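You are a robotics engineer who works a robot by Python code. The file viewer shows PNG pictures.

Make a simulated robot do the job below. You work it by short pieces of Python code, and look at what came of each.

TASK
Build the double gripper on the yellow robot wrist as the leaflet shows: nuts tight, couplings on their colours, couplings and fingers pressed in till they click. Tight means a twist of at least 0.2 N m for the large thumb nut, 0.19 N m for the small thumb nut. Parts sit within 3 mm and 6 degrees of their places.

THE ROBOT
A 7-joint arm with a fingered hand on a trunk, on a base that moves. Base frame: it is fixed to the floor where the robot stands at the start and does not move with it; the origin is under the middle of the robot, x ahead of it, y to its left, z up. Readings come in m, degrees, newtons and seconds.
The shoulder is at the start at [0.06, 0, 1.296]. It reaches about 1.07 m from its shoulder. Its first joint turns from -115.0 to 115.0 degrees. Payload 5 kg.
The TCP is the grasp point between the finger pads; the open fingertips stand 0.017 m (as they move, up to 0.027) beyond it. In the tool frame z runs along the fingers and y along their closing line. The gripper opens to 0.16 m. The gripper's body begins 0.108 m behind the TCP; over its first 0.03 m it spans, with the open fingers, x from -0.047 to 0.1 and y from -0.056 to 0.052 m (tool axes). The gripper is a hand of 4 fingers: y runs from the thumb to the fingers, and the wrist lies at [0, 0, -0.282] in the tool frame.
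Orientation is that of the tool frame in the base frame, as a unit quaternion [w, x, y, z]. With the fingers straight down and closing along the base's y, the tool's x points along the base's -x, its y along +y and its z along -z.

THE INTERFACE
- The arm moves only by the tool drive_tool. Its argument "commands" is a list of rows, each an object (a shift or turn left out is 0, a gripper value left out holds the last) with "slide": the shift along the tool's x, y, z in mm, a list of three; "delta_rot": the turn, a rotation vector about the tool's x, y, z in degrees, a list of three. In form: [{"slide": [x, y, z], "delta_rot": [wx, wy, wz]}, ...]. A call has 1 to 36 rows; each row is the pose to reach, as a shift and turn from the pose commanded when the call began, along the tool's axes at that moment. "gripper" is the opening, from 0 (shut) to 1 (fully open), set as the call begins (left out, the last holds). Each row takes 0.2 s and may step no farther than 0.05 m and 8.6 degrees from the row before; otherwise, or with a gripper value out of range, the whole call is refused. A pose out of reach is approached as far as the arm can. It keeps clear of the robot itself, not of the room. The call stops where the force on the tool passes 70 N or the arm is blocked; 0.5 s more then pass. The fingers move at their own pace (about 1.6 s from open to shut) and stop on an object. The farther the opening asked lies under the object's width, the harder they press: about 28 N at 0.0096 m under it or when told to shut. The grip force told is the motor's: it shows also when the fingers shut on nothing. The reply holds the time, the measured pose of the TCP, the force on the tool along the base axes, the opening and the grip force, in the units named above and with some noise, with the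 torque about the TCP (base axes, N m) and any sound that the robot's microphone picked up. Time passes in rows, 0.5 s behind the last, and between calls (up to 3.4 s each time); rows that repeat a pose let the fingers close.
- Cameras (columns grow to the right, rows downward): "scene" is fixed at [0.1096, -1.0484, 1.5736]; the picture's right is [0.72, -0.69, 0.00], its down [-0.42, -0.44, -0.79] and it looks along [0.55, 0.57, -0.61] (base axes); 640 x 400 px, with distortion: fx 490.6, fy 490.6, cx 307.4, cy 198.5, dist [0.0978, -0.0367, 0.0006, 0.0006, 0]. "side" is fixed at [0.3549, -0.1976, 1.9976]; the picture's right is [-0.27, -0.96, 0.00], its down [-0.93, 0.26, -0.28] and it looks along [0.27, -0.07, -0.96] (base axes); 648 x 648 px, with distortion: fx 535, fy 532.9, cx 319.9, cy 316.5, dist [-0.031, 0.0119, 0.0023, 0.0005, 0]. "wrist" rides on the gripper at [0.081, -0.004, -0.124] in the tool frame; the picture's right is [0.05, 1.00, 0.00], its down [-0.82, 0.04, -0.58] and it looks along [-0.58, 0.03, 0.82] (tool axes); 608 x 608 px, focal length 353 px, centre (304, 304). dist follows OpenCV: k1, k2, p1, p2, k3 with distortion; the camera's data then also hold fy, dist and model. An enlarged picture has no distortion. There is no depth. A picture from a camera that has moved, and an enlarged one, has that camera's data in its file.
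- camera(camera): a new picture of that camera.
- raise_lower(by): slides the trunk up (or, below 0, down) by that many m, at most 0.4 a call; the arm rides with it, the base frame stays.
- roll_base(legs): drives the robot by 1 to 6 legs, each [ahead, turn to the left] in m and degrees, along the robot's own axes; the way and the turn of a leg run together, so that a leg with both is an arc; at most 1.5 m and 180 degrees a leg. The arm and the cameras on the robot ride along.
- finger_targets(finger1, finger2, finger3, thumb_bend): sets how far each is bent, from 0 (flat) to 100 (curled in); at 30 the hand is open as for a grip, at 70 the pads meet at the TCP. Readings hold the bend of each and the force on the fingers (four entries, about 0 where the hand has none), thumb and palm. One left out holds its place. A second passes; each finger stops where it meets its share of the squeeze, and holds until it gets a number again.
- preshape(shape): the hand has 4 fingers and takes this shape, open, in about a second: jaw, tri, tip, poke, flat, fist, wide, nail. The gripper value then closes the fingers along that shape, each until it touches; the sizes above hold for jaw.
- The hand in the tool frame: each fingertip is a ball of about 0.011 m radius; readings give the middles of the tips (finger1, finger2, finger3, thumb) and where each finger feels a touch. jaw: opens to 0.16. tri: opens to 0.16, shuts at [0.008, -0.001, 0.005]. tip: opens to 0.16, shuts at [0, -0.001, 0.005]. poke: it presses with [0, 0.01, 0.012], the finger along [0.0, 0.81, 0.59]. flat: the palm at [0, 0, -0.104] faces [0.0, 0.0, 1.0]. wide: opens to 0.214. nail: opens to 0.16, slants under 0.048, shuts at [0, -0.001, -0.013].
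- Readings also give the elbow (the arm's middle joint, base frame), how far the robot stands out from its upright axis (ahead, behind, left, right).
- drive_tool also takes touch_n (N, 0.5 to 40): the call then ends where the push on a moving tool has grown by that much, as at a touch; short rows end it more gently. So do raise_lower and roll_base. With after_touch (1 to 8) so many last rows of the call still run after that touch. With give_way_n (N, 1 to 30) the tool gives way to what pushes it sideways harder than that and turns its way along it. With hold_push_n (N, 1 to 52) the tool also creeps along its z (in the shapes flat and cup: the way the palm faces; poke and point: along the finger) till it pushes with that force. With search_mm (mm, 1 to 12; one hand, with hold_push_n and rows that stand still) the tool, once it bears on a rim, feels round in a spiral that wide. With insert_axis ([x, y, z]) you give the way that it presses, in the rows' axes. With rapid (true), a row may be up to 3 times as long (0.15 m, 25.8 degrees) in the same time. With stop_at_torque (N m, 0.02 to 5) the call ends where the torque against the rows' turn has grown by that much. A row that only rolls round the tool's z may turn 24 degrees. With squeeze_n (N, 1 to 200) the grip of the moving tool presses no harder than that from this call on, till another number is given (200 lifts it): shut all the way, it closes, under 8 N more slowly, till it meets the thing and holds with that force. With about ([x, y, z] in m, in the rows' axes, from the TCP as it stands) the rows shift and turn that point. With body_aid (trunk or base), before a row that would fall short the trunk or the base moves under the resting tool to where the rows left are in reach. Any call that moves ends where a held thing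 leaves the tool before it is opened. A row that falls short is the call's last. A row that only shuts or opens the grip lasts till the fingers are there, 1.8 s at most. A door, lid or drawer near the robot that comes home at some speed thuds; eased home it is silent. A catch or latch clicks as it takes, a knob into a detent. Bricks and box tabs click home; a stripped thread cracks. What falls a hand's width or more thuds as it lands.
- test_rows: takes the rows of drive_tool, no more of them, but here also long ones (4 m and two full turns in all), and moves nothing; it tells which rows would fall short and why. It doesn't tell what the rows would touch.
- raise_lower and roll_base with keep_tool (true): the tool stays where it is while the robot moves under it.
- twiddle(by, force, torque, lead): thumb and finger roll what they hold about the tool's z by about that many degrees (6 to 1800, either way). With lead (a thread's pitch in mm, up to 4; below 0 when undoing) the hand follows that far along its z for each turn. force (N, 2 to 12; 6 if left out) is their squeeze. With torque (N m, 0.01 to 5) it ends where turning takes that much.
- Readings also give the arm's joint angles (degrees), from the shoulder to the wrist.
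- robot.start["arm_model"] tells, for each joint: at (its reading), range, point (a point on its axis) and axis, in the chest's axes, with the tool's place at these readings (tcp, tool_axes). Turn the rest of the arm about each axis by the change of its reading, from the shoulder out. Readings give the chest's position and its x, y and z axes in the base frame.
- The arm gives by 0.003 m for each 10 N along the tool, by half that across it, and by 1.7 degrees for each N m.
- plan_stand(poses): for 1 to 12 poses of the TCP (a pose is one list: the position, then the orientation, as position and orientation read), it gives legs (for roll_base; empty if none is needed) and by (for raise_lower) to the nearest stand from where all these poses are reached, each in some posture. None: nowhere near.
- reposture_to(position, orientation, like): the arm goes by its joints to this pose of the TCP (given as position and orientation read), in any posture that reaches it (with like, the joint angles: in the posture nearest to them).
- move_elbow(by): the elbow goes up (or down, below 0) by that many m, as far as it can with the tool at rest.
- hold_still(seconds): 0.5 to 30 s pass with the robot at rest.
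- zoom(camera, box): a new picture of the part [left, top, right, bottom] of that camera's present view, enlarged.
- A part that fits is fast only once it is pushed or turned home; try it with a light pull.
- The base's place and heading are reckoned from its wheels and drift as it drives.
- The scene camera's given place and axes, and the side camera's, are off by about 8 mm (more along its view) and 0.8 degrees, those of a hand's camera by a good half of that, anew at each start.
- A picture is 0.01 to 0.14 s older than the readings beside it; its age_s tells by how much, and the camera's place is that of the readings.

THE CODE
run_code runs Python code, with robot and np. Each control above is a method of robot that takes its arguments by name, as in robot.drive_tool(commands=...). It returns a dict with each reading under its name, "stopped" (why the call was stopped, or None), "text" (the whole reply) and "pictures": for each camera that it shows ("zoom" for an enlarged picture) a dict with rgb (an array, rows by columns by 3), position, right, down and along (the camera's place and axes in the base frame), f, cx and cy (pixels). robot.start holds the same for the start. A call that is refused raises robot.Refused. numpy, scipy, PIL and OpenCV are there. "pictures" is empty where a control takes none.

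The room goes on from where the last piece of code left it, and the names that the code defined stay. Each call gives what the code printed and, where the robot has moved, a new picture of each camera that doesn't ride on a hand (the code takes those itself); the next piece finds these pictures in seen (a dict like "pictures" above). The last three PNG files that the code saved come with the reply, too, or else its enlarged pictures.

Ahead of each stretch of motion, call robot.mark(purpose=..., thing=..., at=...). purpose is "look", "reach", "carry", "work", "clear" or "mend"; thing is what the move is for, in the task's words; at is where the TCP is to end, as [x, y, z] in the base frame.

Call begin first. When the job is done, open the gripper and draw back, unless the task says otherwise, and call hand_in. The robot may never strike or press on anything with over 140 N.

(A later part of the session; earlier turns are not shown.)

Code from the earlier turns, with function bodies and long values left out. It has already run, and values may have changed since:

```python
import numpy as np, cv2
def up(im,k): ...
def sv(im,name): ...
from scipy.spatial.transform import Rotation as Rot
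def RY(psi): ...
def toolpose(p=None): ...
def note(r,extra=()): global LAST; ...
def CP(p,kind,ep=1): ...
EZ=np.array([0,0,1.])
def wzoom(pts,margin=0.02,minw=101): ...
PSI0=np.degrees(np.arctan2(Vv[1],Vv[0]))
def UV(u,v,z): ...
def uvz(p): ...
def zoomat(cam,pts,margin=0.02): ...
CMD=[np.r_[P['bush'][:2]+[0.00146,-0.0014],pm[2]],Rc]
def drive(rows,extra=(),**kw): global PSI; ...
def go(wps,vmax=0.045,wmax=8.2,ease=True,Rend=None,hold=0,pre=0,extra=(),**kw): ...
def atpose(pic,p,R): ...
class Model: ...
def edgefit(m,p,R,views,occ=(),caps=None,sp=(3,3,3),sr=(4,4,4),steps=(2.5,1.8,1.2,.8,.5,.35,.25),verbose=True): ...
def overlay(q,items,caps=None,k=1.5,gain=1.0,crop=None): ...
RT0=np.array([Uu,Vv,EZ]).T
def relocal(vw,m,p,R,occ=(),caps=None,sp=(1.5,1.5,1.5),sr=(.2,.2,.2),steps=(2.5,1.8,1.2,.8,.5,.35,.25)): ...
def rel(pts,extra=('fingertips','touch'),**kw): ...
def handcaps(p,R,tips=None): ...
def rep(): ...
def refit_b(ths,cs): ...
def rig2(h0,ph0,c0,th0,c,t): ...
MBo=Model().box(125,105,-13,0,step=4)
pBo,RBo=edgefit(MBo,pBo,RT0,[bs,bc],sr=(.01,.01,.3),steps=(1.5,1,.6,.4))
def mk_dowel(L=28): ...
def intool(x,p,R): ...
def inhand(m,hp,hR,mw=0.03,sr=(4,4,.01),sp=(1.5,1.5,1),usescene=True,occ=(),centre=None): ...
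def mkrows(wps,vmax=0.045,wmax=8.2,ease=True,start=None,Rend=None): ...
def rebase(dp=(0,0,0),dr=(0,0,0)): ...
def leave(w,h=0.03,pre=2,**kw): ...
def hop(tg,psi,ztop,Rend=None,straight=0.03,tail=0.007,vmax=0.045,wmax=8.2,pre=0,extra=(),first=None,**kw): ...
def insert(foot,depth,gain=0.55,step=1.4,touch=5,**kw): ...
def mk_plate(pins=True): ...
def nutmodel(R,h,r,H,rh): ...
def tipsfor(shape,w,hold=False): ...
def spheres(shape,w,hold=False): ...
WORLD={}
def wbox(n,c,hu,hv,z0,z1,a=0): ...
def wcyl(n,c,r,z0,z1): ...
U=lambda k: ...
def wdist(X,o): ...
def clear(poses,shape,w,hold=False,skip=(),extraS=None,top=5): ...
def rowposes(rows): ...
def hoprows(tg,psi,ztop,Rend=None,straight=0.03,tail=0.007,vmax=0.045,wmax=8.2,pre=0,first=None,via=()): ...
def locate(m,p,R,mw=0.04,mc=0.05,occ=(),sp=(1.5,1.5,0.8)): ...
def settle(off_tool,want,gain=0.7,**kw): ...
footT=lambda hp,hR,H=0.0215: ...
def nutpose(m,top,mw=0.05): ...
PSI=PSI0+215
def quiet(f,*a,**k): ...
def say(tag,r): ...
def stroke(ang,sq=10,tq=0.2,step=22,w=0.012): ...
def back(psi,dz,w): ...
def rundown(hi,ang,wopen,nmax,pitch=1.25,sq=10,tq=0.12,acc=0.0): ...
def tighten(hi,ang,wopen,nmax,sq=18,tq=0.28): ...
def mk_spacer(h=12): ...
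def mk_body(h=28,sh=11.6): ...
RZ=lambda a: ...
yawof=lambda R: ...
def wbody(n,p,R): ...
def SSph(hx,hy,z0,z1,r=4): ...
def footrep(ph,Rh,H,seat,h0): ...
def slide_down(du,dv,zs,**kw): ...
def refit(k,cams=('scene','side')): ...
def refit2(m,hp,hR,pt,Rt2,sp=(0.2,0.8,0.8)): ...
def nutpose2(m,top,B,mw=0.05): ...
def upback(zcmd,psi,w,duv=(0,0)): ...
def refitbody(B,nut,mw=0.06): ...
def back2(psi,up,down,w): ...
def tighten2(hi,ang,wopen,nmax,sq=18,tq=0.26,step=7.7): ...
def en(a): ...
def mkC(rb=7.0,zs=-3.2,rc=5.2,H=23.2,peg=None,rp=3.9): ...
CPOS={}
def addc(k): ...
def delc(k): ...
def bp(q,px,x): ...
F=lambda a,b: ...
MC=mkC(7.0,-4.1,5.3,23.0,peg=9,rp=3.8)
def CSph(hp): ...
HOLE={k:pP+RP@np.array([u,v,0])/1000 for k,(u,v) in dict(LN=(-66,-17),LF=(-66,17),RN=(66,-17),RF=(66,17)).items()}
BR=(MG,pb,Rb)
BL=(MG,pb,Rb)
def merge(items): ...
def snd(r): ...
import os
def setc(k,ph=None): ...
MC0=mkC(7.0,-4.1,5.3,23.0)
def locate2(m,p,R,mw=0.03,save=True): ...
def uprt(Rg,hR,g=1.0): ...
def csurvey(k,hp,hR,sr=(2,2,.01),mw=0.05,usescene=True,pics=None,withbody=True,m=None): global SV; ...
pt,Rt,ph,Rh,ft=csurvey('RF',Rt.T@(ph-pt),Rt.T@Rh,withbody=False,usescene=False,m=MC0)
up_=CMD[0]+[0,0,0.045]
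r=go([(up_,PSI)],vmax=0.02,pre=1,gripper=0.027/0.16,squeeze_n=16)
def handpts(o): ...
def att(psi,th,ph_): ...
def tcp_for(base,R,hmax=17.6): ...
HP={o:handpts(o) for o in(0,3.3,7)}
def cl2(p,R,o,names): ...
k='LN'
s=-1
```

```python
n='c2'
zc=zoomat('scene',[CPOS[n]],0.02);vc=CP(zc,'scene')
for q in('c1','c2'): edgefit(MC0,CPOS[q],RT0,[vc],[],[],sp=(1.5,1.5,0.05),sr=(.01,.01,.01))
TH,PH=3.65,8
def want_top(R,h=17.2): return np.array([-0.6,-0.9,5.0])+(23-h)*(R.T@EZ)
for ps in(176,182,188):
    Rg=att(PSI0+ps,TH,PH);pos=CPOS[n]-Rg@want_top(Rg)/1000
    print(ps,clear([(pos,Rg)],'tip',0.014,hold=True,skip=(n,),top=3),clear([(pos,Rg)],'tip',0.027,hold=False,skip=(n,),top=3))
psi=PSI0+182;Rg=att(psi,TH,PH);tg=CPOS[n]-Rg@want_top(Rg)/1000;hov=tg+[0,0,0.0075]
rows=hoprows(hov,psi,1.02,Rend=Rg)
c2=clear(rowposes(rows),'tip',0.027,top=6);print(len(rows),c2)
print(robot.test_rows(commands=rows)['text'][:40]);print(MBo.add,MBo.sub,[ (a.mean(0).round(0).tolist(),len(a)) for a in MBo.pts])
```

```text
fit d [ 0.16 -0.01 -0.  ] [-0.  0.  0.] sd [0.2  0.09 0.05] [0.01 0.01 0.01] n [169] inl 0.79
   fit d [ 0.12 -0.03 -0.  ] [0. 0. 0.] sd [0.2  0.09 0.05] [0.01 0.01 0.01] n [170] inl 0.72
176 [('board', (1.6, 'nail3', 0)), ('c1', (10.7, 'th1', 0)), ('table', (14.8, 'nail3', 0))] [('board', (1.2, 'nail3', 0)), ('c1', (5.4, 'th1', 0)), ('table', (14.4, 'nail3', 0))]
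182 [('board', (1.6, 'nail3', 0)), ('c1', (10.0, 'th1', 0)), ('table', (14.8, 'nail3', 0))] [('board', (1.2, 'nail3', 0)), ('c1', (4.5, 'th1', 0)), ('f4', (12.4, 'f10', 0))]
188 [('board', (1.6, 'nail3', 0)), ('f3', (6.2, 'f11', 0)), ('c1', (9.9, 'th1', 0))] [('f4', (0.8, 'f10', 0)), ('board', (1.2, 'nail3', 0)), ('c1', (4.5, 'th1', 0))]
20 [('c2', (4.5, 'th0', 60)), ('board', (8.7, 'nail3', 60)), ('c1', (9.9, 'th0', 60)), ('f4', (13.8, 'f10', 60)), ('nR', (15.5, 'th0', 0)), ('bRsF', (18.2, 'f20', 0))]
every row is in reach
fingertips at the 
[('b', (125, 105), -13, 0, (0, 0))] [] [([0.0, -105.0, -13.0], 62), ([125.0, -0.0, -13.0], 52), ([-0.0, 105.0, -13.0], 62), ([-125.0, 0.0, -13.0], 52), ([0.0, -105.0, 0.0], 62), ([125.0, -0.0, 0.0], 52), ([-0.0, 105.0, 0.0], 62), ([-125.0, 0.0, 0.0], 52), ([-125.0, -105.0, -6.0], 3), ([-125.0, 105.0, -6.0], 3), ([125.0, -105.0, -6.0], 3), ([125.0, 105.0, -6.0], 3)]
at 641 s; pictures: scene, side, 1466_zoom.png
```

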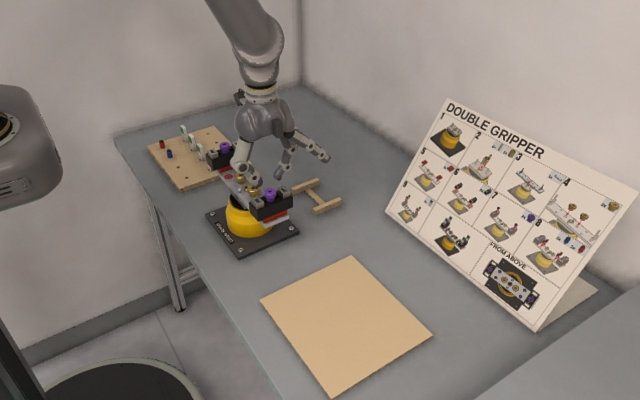

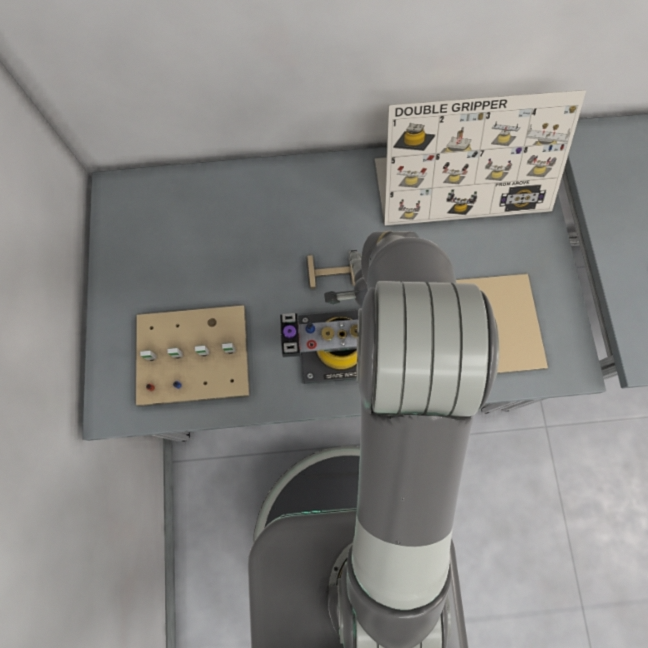

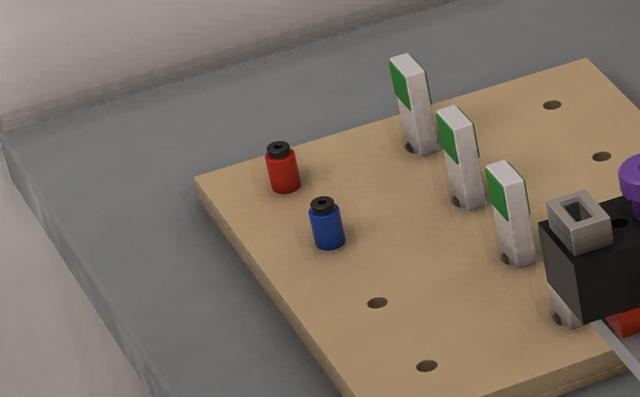

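```python
psi=PSI0+177;Rg=att(psi,TH,PH);tg=CPOS[n]-Rg@want_top(Rg)/1000;hov=tg+UV(1.0,-2.0,8.0)/1000
rows=hoprows(hov,psi,1.02,Rend=Rg)
c2=clear(rowposes(rows),'tip',0.027,top=4);print(len(rows),c2)
robot.mark(purpose='reach',thing='blue coupling',at=[float(x) for x in tg])
r=drive(rows,('fingertips',))
o=locate2(MC0,CPOS[n],RT0);print('want',want_top(CMD[1]).round(2),[l for l in r['text'].split('\n') if 'elbow' in l])
w=robot.camera(camera='wrist')['pictures']['wrist'];sv(up(w['rgb'],1.5) if False else w['rgb'],'1.png')
```

```text
21 [('c2', (3.5, 'th0', 63)), ('board', (9.2, 'nail3', 63)), ('c1', (11.1, 'th0', 63)), ('nR', (15.5, 'th0', 0))]
t 645.7 stop None pos [0.6188, 0.0572, 0.8402] F [-0.5, -0.2, -0.3] T [-0.02, 0.0, 0.05] w 0.0275 gf 0.0 ff [0.0, 0.0, 0.1, 0.0, 0.1, 0.0]
   | fingertips: [[0.0299, 0.1248, -0.0158], [-0.0007, 0.0238, 0.0059], [-0.0302, 0.1241, -0.0151], [0.0002, -0.0261, 0.0042]]
   | joints allow a turn about the tool's z of: [110.0, -330.0]
   rows 21 uvz [-169.58  599.24  840.5 ] meas-cmd uvz [-0.24  3.77 -3.82] rot [-0.12 -0.14 -0.24] psi-PSI0 177.27 j [-58.7, 63.0, -20.5, 92.3, 22.9, 46.9, 97.9]
   sz 0.05 part in tool [-2.88 -1.54  5.67] tool-cmd [-0.29  4.34 -1.82]
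   sz 1.0 part in tool [-0.94 -1.51  2.39] tool-cmd [-0.23  1.95 -4.78]
   mean [-1.91 -1.52  4.03]
want [-1.41 -0.53 -0.73] ['elbow: [0.4334, 0.0227, 1.4415]']
at 646 s; pictures: scene, side, 0.png, 1.png
```

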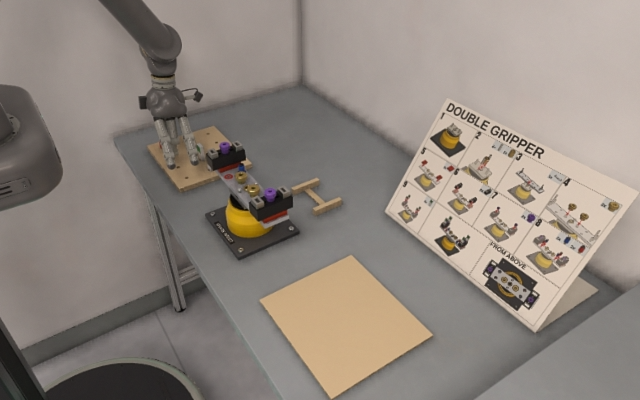

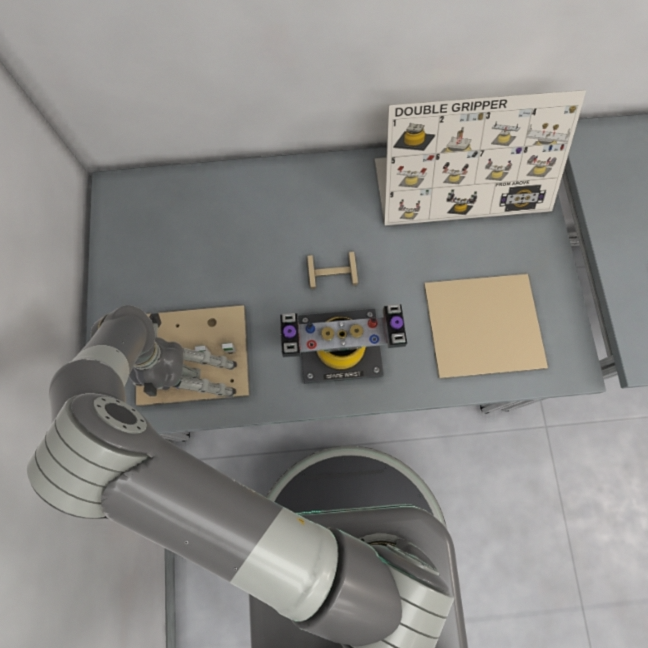

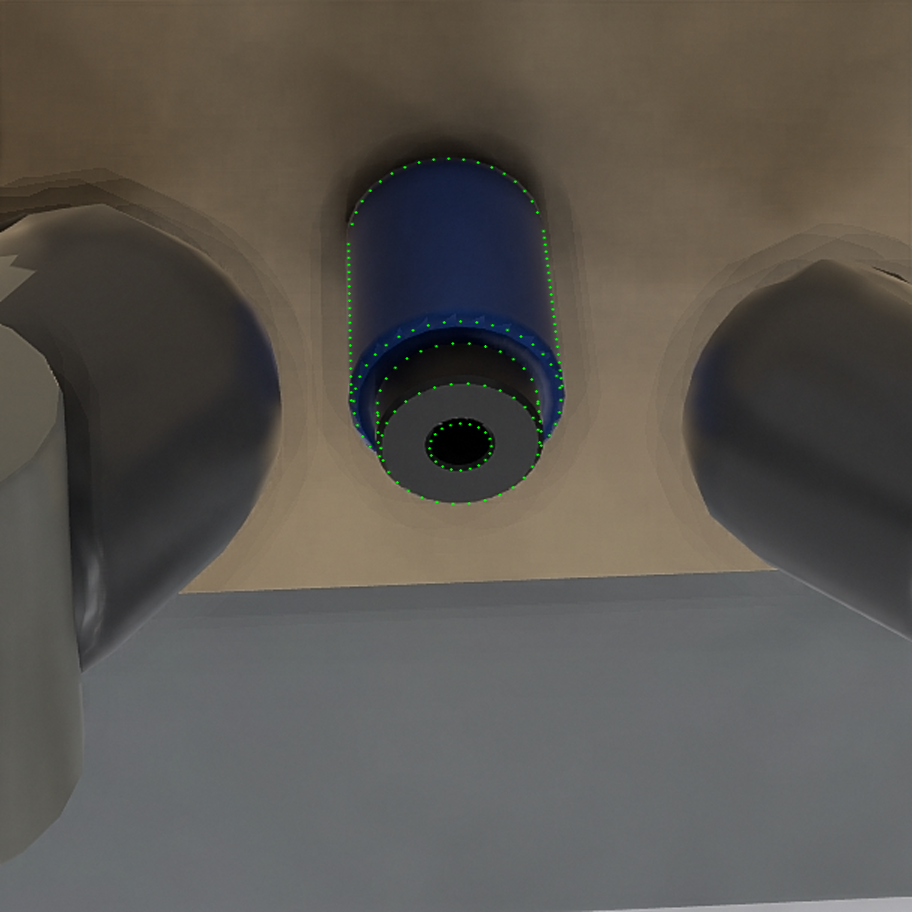

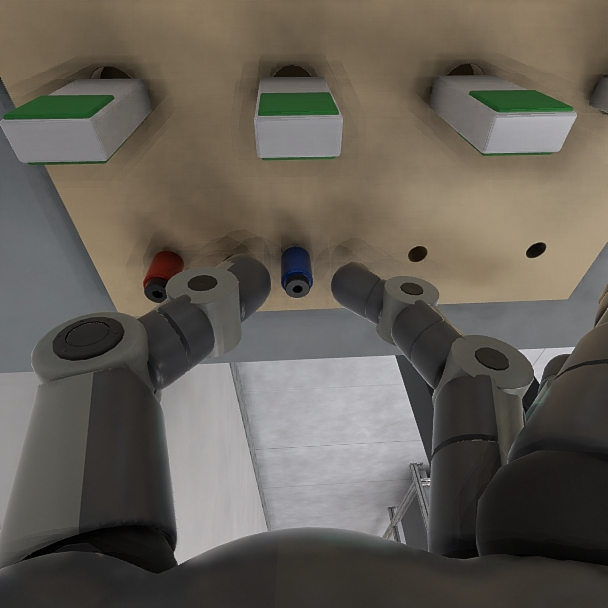

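```python
def mergeW(items):
    m=Model()
    for a,p,R in items:
        for q,t in zip(a.pts,a.tan): m.pts.append((q@R.T+(p-pBo)*1000)@RBo);m.tan.append(t@R.T@RBo)
    return m
MH=Model();MH.circle(4.5,0)
def locate3(n,left,m=None,p=None,R=None):
    m=m or MC0;p=CPOS[n] if p is None else p;R=RT0 if R is None else R
    pt=0.5*(CMD[0]+np.array(LAST['position'])+[0,0,0.0005])
    z=robot.zoom(camera='wrist',box=[60,60,560,560])['pictures']['zoom'] if False else wzoom([p],0.14);Rt=toolpose(z)[1]
    vw=atpose(z,pt,Rt);caps=handcaps(pt,Rt)
    items=[(MBo,pBo,RBo)]+[((MC0,CPOS[q],RT0) if q in left else (MH,np.r_[CPOS[q][:2],pBo[2]],RT0)) for q in CPOS]
    occ=[i for i in items if i[0] is not MH]
    vw2,f,D=relocal(vw,mergeW(items),pBo,RBo,occ,caps,sp=(2,2,2),sr=(.1,.1,.2),steps=(5,4,3,2,1.5,1,.7,.5));pt2=f(pt);Rt2=D@Rt
    sv(overlay(vw2,items,handcaps(pt2,Rt2),k=2),'1.png')
    print('   wide: part in tool',(Rt2.T@(p-pt2)*1000).round(2),'tool-cmd',(uvz(pt2-CMD[0])*1000).round(2),'-reading',(uvz(pt2-LAST['position'])*1000).round(2))
    z=wzoom([p],0.03);vw=atpose(z,pt2,Rt2)
    vw3,f,D=quiet(relocal,vw,m,p,R,(),handcaps(pt2,Rt2),sp=(1.5,1.5,0.03),sr=(.01,.01,.01));pt3=f(pt2);Rt3=D@Rt2
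    o=Rt3.T@(p-pt3)*1000;print('   near: part in tool',o.round(2));return o,pt3,Rt3
o,pt,Rt=locate3('c2',('c1','c2'))
```

```text
fit d [-0.46 -1.01  2.22] [0.02 0.1  0.05] sd [0.14 0.13 0.17] [0.09 0.06 0.08] n [257] inl 0.75
   wide: part in tool [-1.07 -1.77  3.13] tool-cmd [-0.01  2.16 -4.05] -reading [ 0.72 -0.08  0.06]
   near: part in tool [-1.43 -1.49  3.2 ]
at 646 s; pictures: 1.png
```

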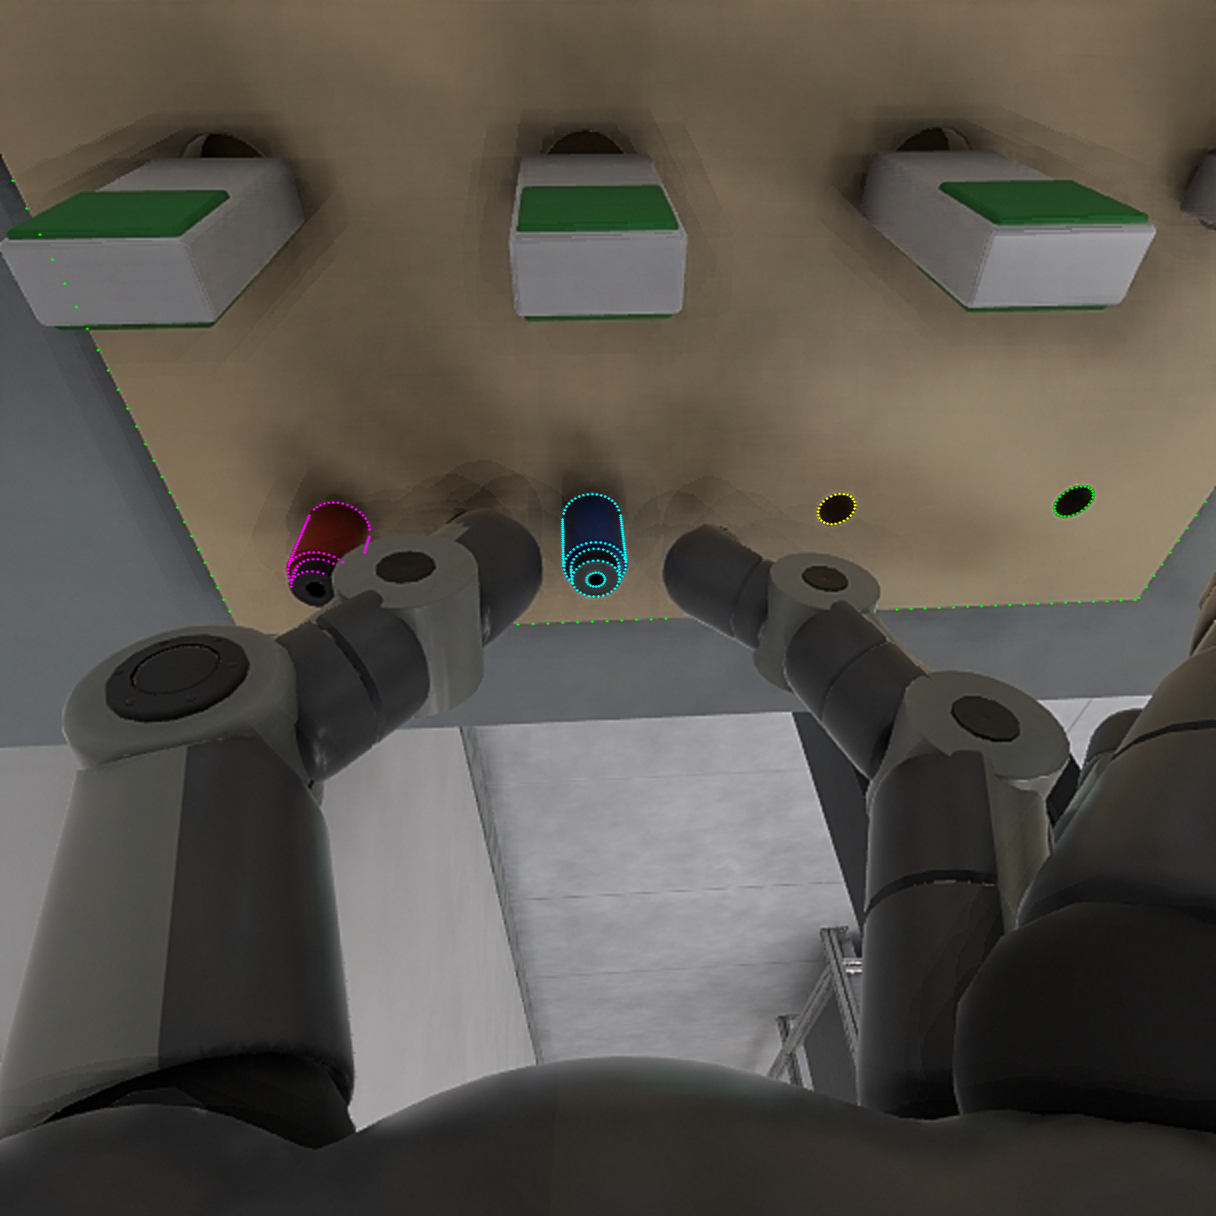

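```python
d=o-want_top(CMD[1]);d=d*[0.8,0.8,0.95]
r=drive([dict(slide=(d*0.55).round(2).tolist()),dict(slide=d.round(2).tolist())],('touch',))
o,pt,Rt=locate3('c2',('c1','c2'));print(want_top(CMD[1]).round(2));os.remove('1.png')
```

```text
t 646.2 stop None pos [0.6189, 0.0589, 0.8384] F [-0.6, 0.1, 0.6] T [0.01, -0.05, 0.02] w 0.0275 gf 0.1 ff [0.0, 0.1, 0.0, 0.0, 0.0, 0.1]
   | joints allow a turn about the tool's z of: [110.0, -330.0]
   rows 2 uvz [-170.2   598.66  838.86] meas-cmd uvz [-0.3   3.7  -1.72] rot [-0.1  -0.12 -0.23] psi-PSI0 177.28 j [-58.6, 63.4, -20.5, 92.1, 23.0, 46.8, 98.0]
   fit d [-0.93 -1.46  1.87] [0.03 0.1  0.09] sd [0.14 0.13 0.17] [0.09 0.06 0.09] n [252] inl 0.8
   wide: part in tool [-1.48 -0.91  0.81] tool-cmd [-0.14  2.79 -2.73] -reading [ 1.72  0.25 -0.55]
   near: part in tool [-1.84 -0.67  0.87]
[-1.41 -0.53 -0.73]
at 646 s; pictures: scene, side, 1484_zoom.png, 1486_zoom.png
```

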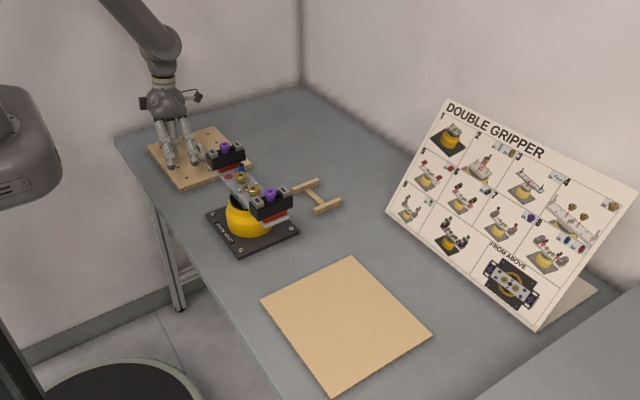

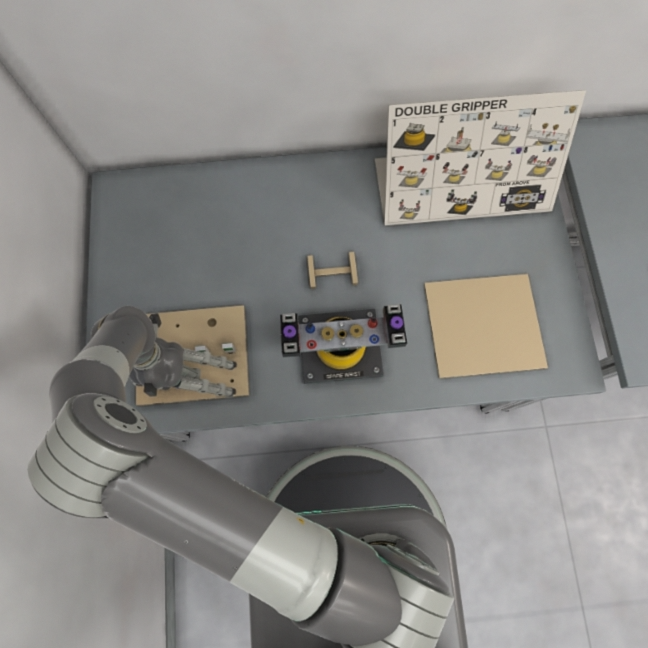

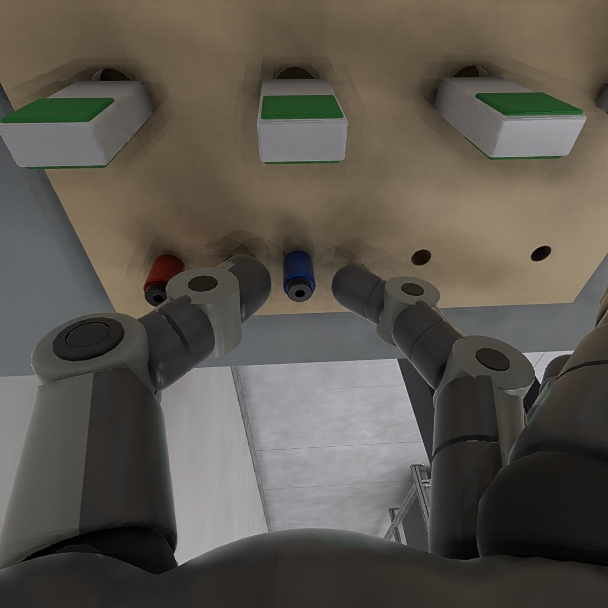

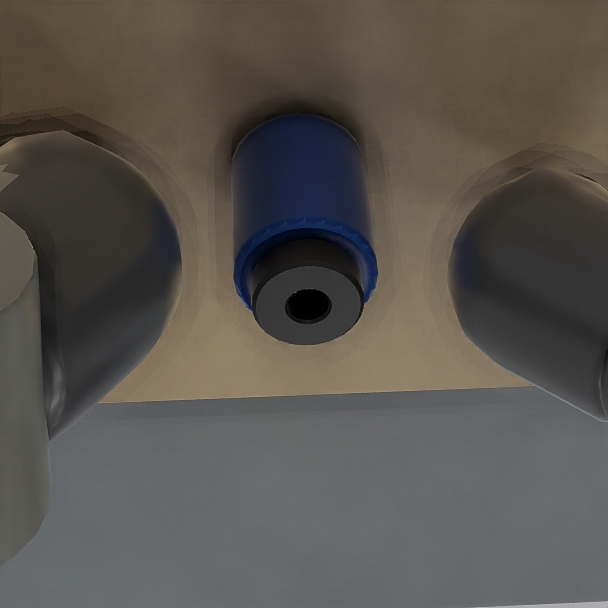

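```python
r=drive([dict(slide=[-0.3,-0.1,1.5])],())
o,pt,Rt=locate3('c2',('c1','c2'));os.remove('1.png')
if -1.8<o[2]<0.2:
    robot.mark(purpose='carry',thing='blue coupling',at=[float(x) for x in HOLE['RN']+[0,0,0.026]])
    r=rel([(0,0,0)]+[(0,0,z) for z in (2,6,12,22,36)],gripper=0.0,squeeze_n=16)
    hp,hR=inhand(MC,o/1000+[0,0,-0.001],CMD[1].T@RT0,mw=0.035,centre=np.array([0,0,0.012]),usescene=False,sp=(1,1,0.2),sr=(2,2,.01))
```

```text
t 646.7 stop None pos [0.6184, 0.059, 0.8362] F [0.8, 0.0, 2.0] T [-0.01, -0.02, -0.01] w 0.0273 gf 0.1 ff [0.1, 0.0, 0.0, 0.1, 1.2, 0.0]
   | touch: [-, -, -, [0.0082, -0.0293, 0.0176]]
   | joints allow a turn about the tool's z of: [110.0, -330.0]
   rows 1 uvz [-169.6   595.68  836.94] meas-cmd uvz [ 0.34  1.22 -2.2 ] rot [-0.09 -0.06 -0.32] psi-PSI0 177.2 j [-58.6, 63.4, -20.3, 92.2, 23.3, 46.4, 98.0]
   fit d [-1.02 -0.96  1.59] [ 0.03  0.1  -0.01] sd [0.14 0.13 0.17] [0.09 0.06 0.08] n [259] inl 0.78
   wide: part in tool [-0.66 -1.05 -0.87] tool-cmd [ 0.08  2.23 -2.82] -reading [ 1.91 -0.3   0.11]
   near: part in tool [-1.04 -0.82 -0.81]
t 649.1 stop None pos [0.6164, 0.0584, 0.8721] F [1.0, -0.1, 0.0] T [-0.01, -0.01, 0.0] w 0.0133 gf 15.7 ff [0.1, 13.0, 0.0, 0.0, 12.9, 0.1]
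   | fingertips: [[0.0301, 0.0957, 0.004], [0.0002, 0.0132, 0.0047], [-0.0294, 0.1059, -0.0005], [-0.0002, -0.0177, 0.0032]]
   | touch: [-, [0.0011, 0.0057, 0.0062], -, [0.0017, -0.0078, 0.0026]]
   | joints allow a turn about the tool's z of: [110.0, -330.0]
   rows 6 uvz [-169.97  595.56  871.38] meas-cmd uvz [-0.04  1.1  -3.75] rot [-0.05 -0.18 -0.39] psi-PSI0 177.12 j [-59.8, 59.2, -21.7, 94.6, 21.4, 48.9, 98.0]
   cmd moved [-0.  0. 36.] reading uvz [-170.8  595.1  872.1]
   fit d [0.31 0.3  0.09] [ 0.68 -0.43  0.  ] sd [0.06 0.16 0.19] [0.21 0.21 0.01] n [97] inl 0.62
   in tool [-0.74 -0.52 -1.92] axis in tool deg [-8.67  3.21] tilt uv [-0.62 -0.63]
at 649 s; pictures: scene, side, 0.png, 1.png
```

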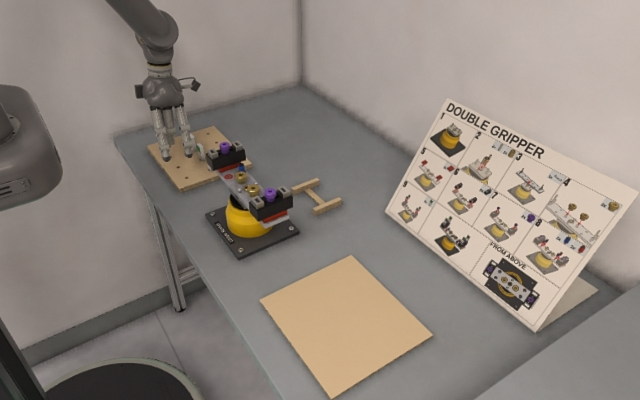

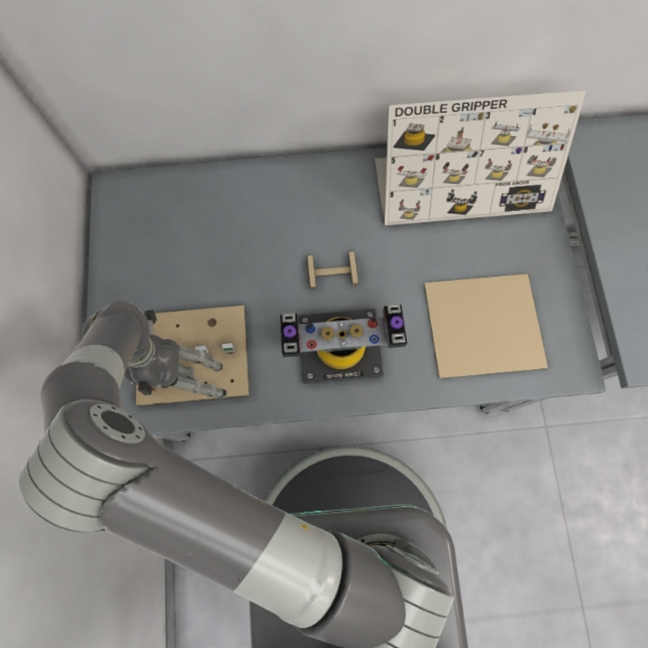

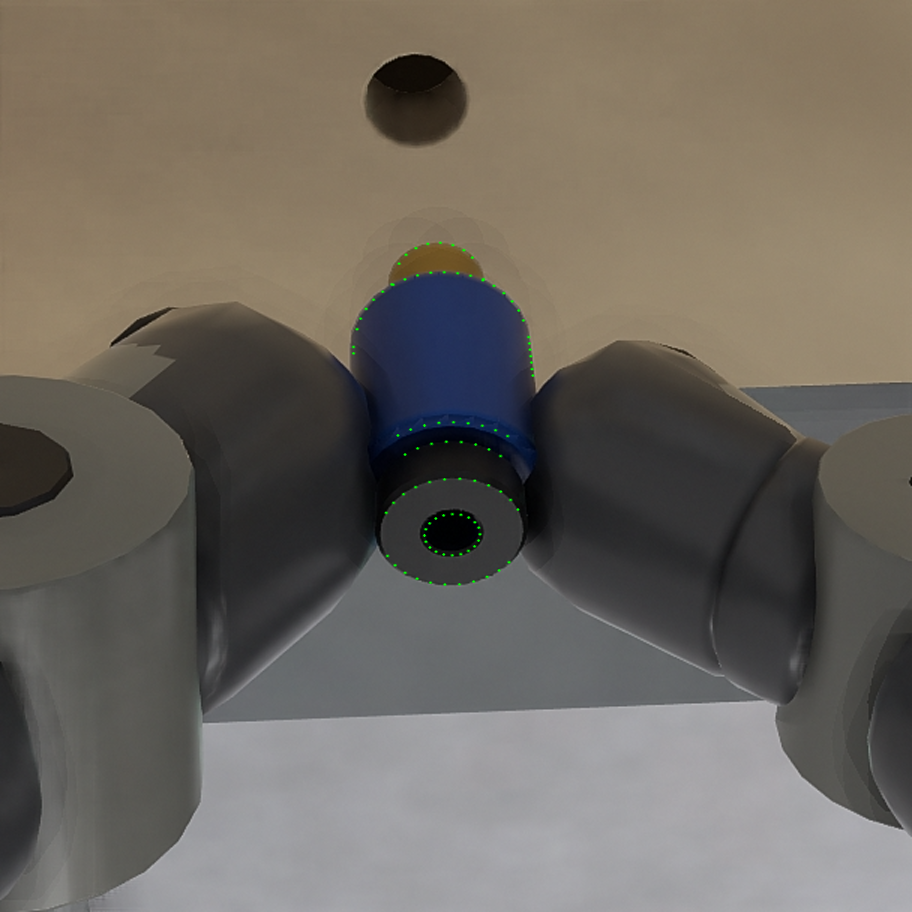

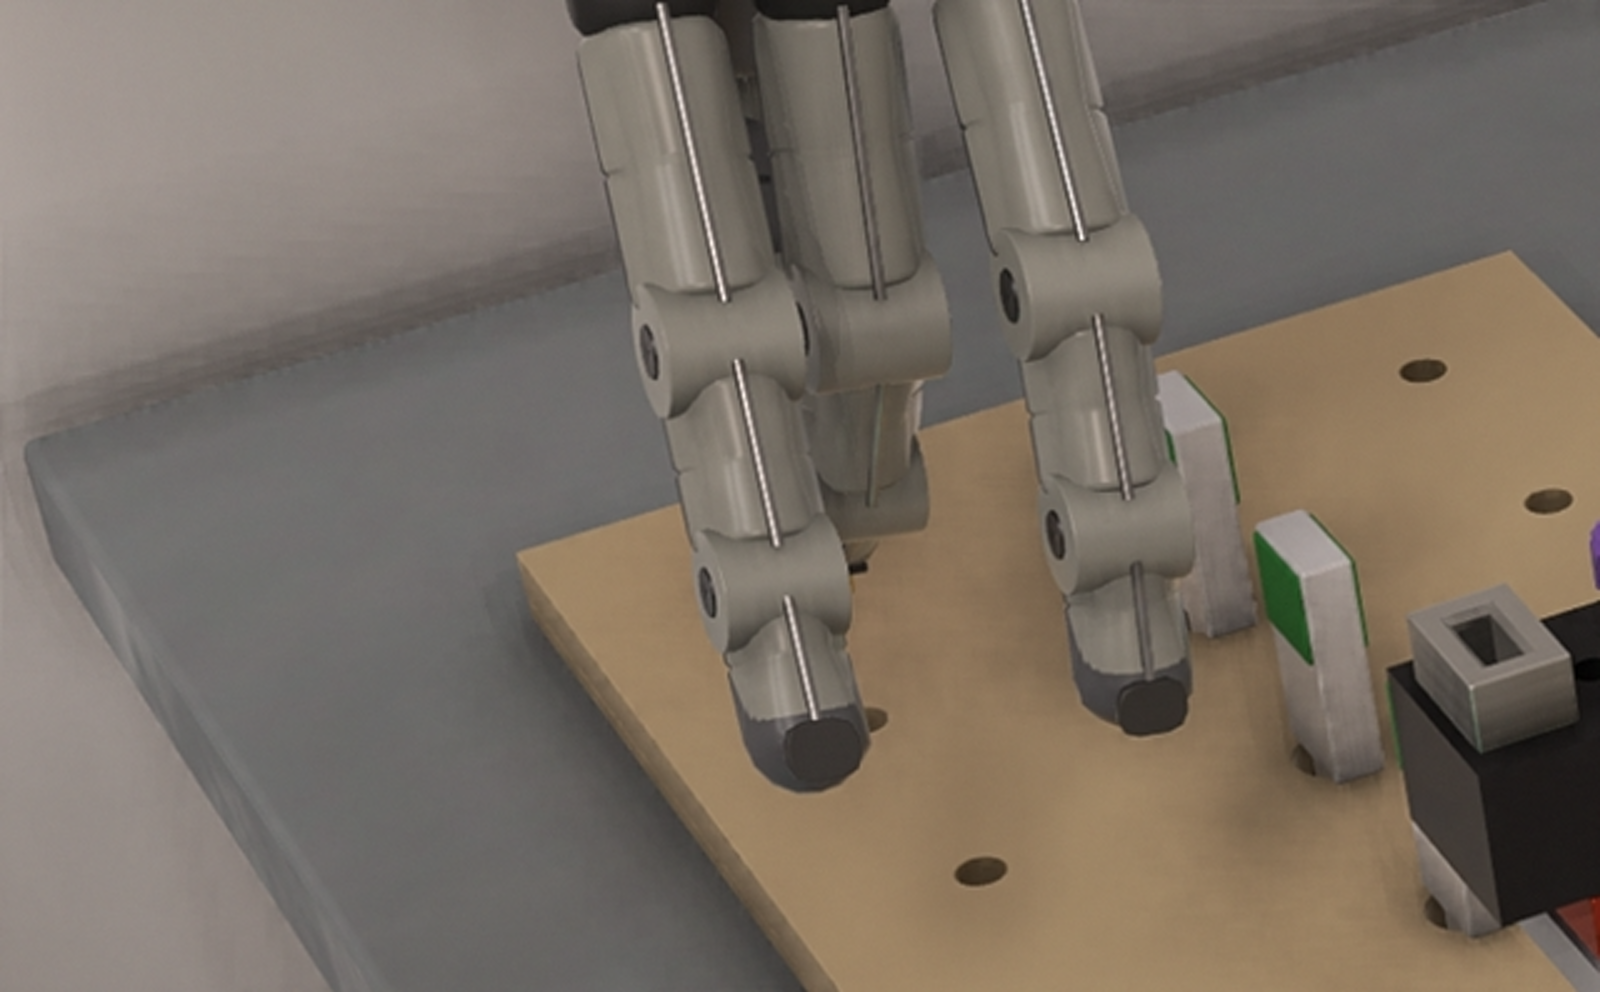

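```python
WORLD.pop('c2',None)
hp=np.array([-0.0005,-0.0005,-0.0023])
psi=PSI0+291;Rg=uprt(att(psi,TH,PH),hR,0.8)
hov=HOLE['RN']+[0,0,0.0065]-Rg@(hp-hR[:,2]*0.032)+UV(0.8,1.2,0)/1000
def CS2(hp,hR): return np.array([np.r_[hp*1000-hR[:,2]*z,r_] for z,r_ in((4,7),(10,7),(17,7),(28.5,3.8))])
rows=hoprows(hov,psi,1.03,Rend=Rg,vmax=0.043,straight=0.04)
c=clear(rowposes(rows),'tip',0.012,hold=True,extraS=CS2(hp,hR),top=7);print(len(rows),c)
print(robot.test_rows(commands=rows)['text'][:40])
names=['CRF','CRFt','bR','bRsN','nutR','plate','nR']
f=lambda d:' '.join('%s %.1f'%x for x in sorted(d.items(),key=lambda x:x[1])[:4])
hpt=np.array([0.1,-0.5,-3.2])/1000
for be in (17,19,21,23):
    R=uprt(att(PSI0+270+be,TH,PH),hR,0.8)
    for D_,o_ in((15,0),(6,0),(4.5,0),(4.5,3.3),(10,3.3)):
        print(be,D_,o_,f(cl2(HOLE['RN']+[0,0,0.023+D_/1000]-R@hpt,R,o_,names)))
```

```text
23 [('bR', (1.7, 'th0', 69)), ('CRFt', (1.7, 'f20', 69)), ('CRF', (3.0, 'f20', 69)), ('bRsN', (5.9, 'th1', 69)), ('plate', (6.3, 'held', 69)), ('nutR', (9.6, 'f20', 69)), ('spR', (9.7, 'th0', 69))]
every row is in reach
fingertips at the 
17 15 0 t:bR 2.4 fn:CRFt 5.1 f:CRFt 5.8 fn:CRF 6.1
17 6 0 f:CRFt 0.2 f:CRF 1.5 t:bR 2.4 fn:CRF 3.1
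17 4.5 0 f:CRFt 0.1 f:CRF 0.2 t:bR 2.4 fn:CRF 3.1
17 4.5 3.3 f:CRFt -1.5 f:CRF -0.4 fn:CRF -0.3 fn:CRFt 1.5
17 10 3.3 fn:CRF -0.3 f:CRFt 1.1 fn:CRFt 1.5 f:CRF 1.7
19 15 0 t:bR 1.2 fn:CRFt 4.9 tn:bR 5.9 fn:CRF 6.0
19 6 0 f:CRFt 0.7 t:bR 1.2 f:CRF 1.6 fn:CRF 2.9
19 4.5 0 f:CRFt 0.6 f:CRF 0.6 t:bR 1.2 fn:CRF 2.9
19 4.5 3.3 f:CRFt -0.6 f:CRF -0.4 fn:CRF -0.4 t:bR 1.1
19 10 3.3 fn:CRF -0.4 t:bR 1.1 f:CRFt 1.2 fn:CRFt 1.4
21 15 0 t:bR 0.0 fn:CRFt 4.8 tn:bR 5.2 fn:CRF 6.0
21 6 0 t:bR 0.0 f:CRFt 1.4 f:CRF 1.9 fn:CRF 2.8
21 4.5 0 t:bR 0.0 f:CRFt 1.1 f:CRF 1.2 fn:CRF 2.8
21 4.5 3.3 f:CRFt -0.6 f:CRF -0.4 fn:CRF -0.4 t:bR 0.2
21 10 3.3 fn:CRF -0.4 t:bR 0.2 fn:CRFt 1.4 f:CRFt 1.5
23 15 0 t:bR -0.9 tn:bR 4.4 fn:CRFt 4.8 t:bRsN 5.0
23 6 0 t:bR -0.9 f:CRFt 2.1 f:CRF 2.3 fn:CRF 2.8
23 4.5 0 t:bR -0.9 f:CRFt 1.5 f:CRF 1.7 fn:CRF 2.8
23 4.5 3.3 t:bR -0.6 f:CRF -0.2 fn:CRF -0.1 f:CRFt 0.1
23 10 3.3 t:bR -0.6 fn:CRF -0.1 fn:CRFt 1.7 f:CRFt 2.0
at 649 s; pictures: scene, side
```

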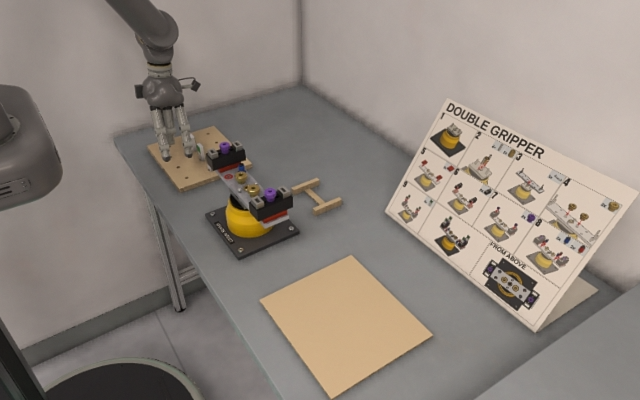

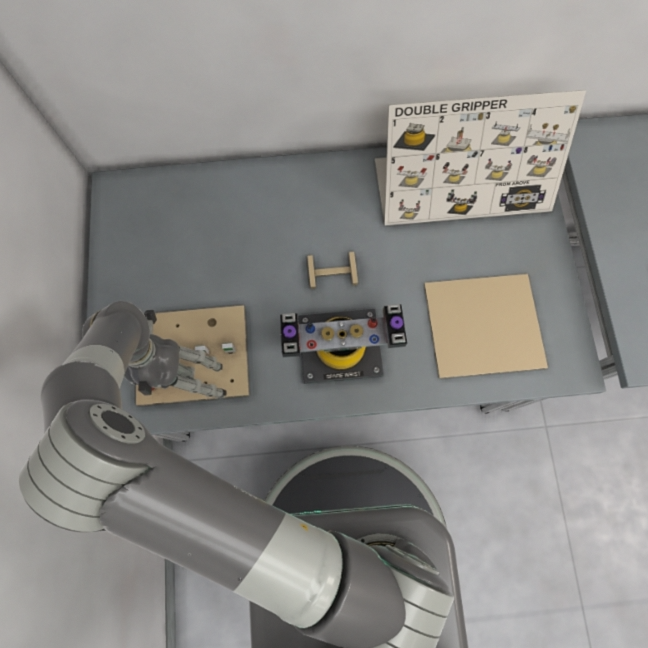

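```python
psi=PSI0+288.5;Rg=uprt(att(psi,TH,PH),hR,0.8)
hov=HOLE['RN']+[0,0,0.0075]-Rg@(hp-hR[:,2]*0.032)+UV(-1.8,0.8,0)/1000
rows=hoprows(hov,psi,1.03,Rend=Rg,vmax=0.043,straight=0.045)
ps_=rowposes(rows)
print(len(rows),min(min(cl2(p_,R_,0,['bR','bRsN','nR','nL','bLsN','bLsF']).values()) for p_,R_ in ps_),clear(ps_,'tip',0.012,hold=True,extraS=CS2(hp,hR),top=3))
r=drive(rows,('touch',))
pt,Rt,ph,Rh,ft=csurvey('RN',hp,hR,withbody=False,usescene=False)
```

```text
23 3.778511564604343 [('CRFt', (2.9, 'f20', 69)), ('CRF', (4.3, 'f20', 69)), ('bR', (5.2, 'th0', 59))]
t 654.0 stop None pos [0.58, -0.3758, 0.9464] F [0.4, -0.3, -0.1] T [0.01, 0.02, -0.01] w 0.0133 gf 15.8 ff [0.0, 12.8, 0.1, 0.2, 12.7, 0.0]
   | touch: [-, [0.0008, 0.0057, 0.0053], -, [0.001, -0.008, 0.0036]]
   | joints allow a turn about the tool's z of: [280.0, -200.0]
   rows 23 uvz [264.2  639.28 945.96] meas-cmd uvz [ 0.43 -1.37 -1.45] rot [ 0.04 -0.16 -0.22] psi-PSI0 288.84 j [-5.0, 34.9, -9.3, 129.9, -11.9, 10.9, -15.3]
   fit d [-0.32  0.56  1.17] [-0.02 -0.02  0.05] sd [0.16 0.11 0.29] [0.09 0.1  0.1 ] n [140] inl 0.76
   tool - cmd [-0.23 -1.34 -1.3 ] - reading [ 0.86  0.07 -0.29]
   fit d [-0.06  0.11  0.07] [-0.02  0.5  -0.  ] sd [0.06 0.24 0.26] [0.27 0.23 0.01] n [101] inl 0.6
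   in tool [-0.4  -0.56 -2.39] tilt [-0.19  0.36] | peg tip - hole [-1.93 -0.87  6.27] top - hole [-2.04 -0.67 38.27]
at 654 s; pictures: scene, side, 0.png, 1.png
```

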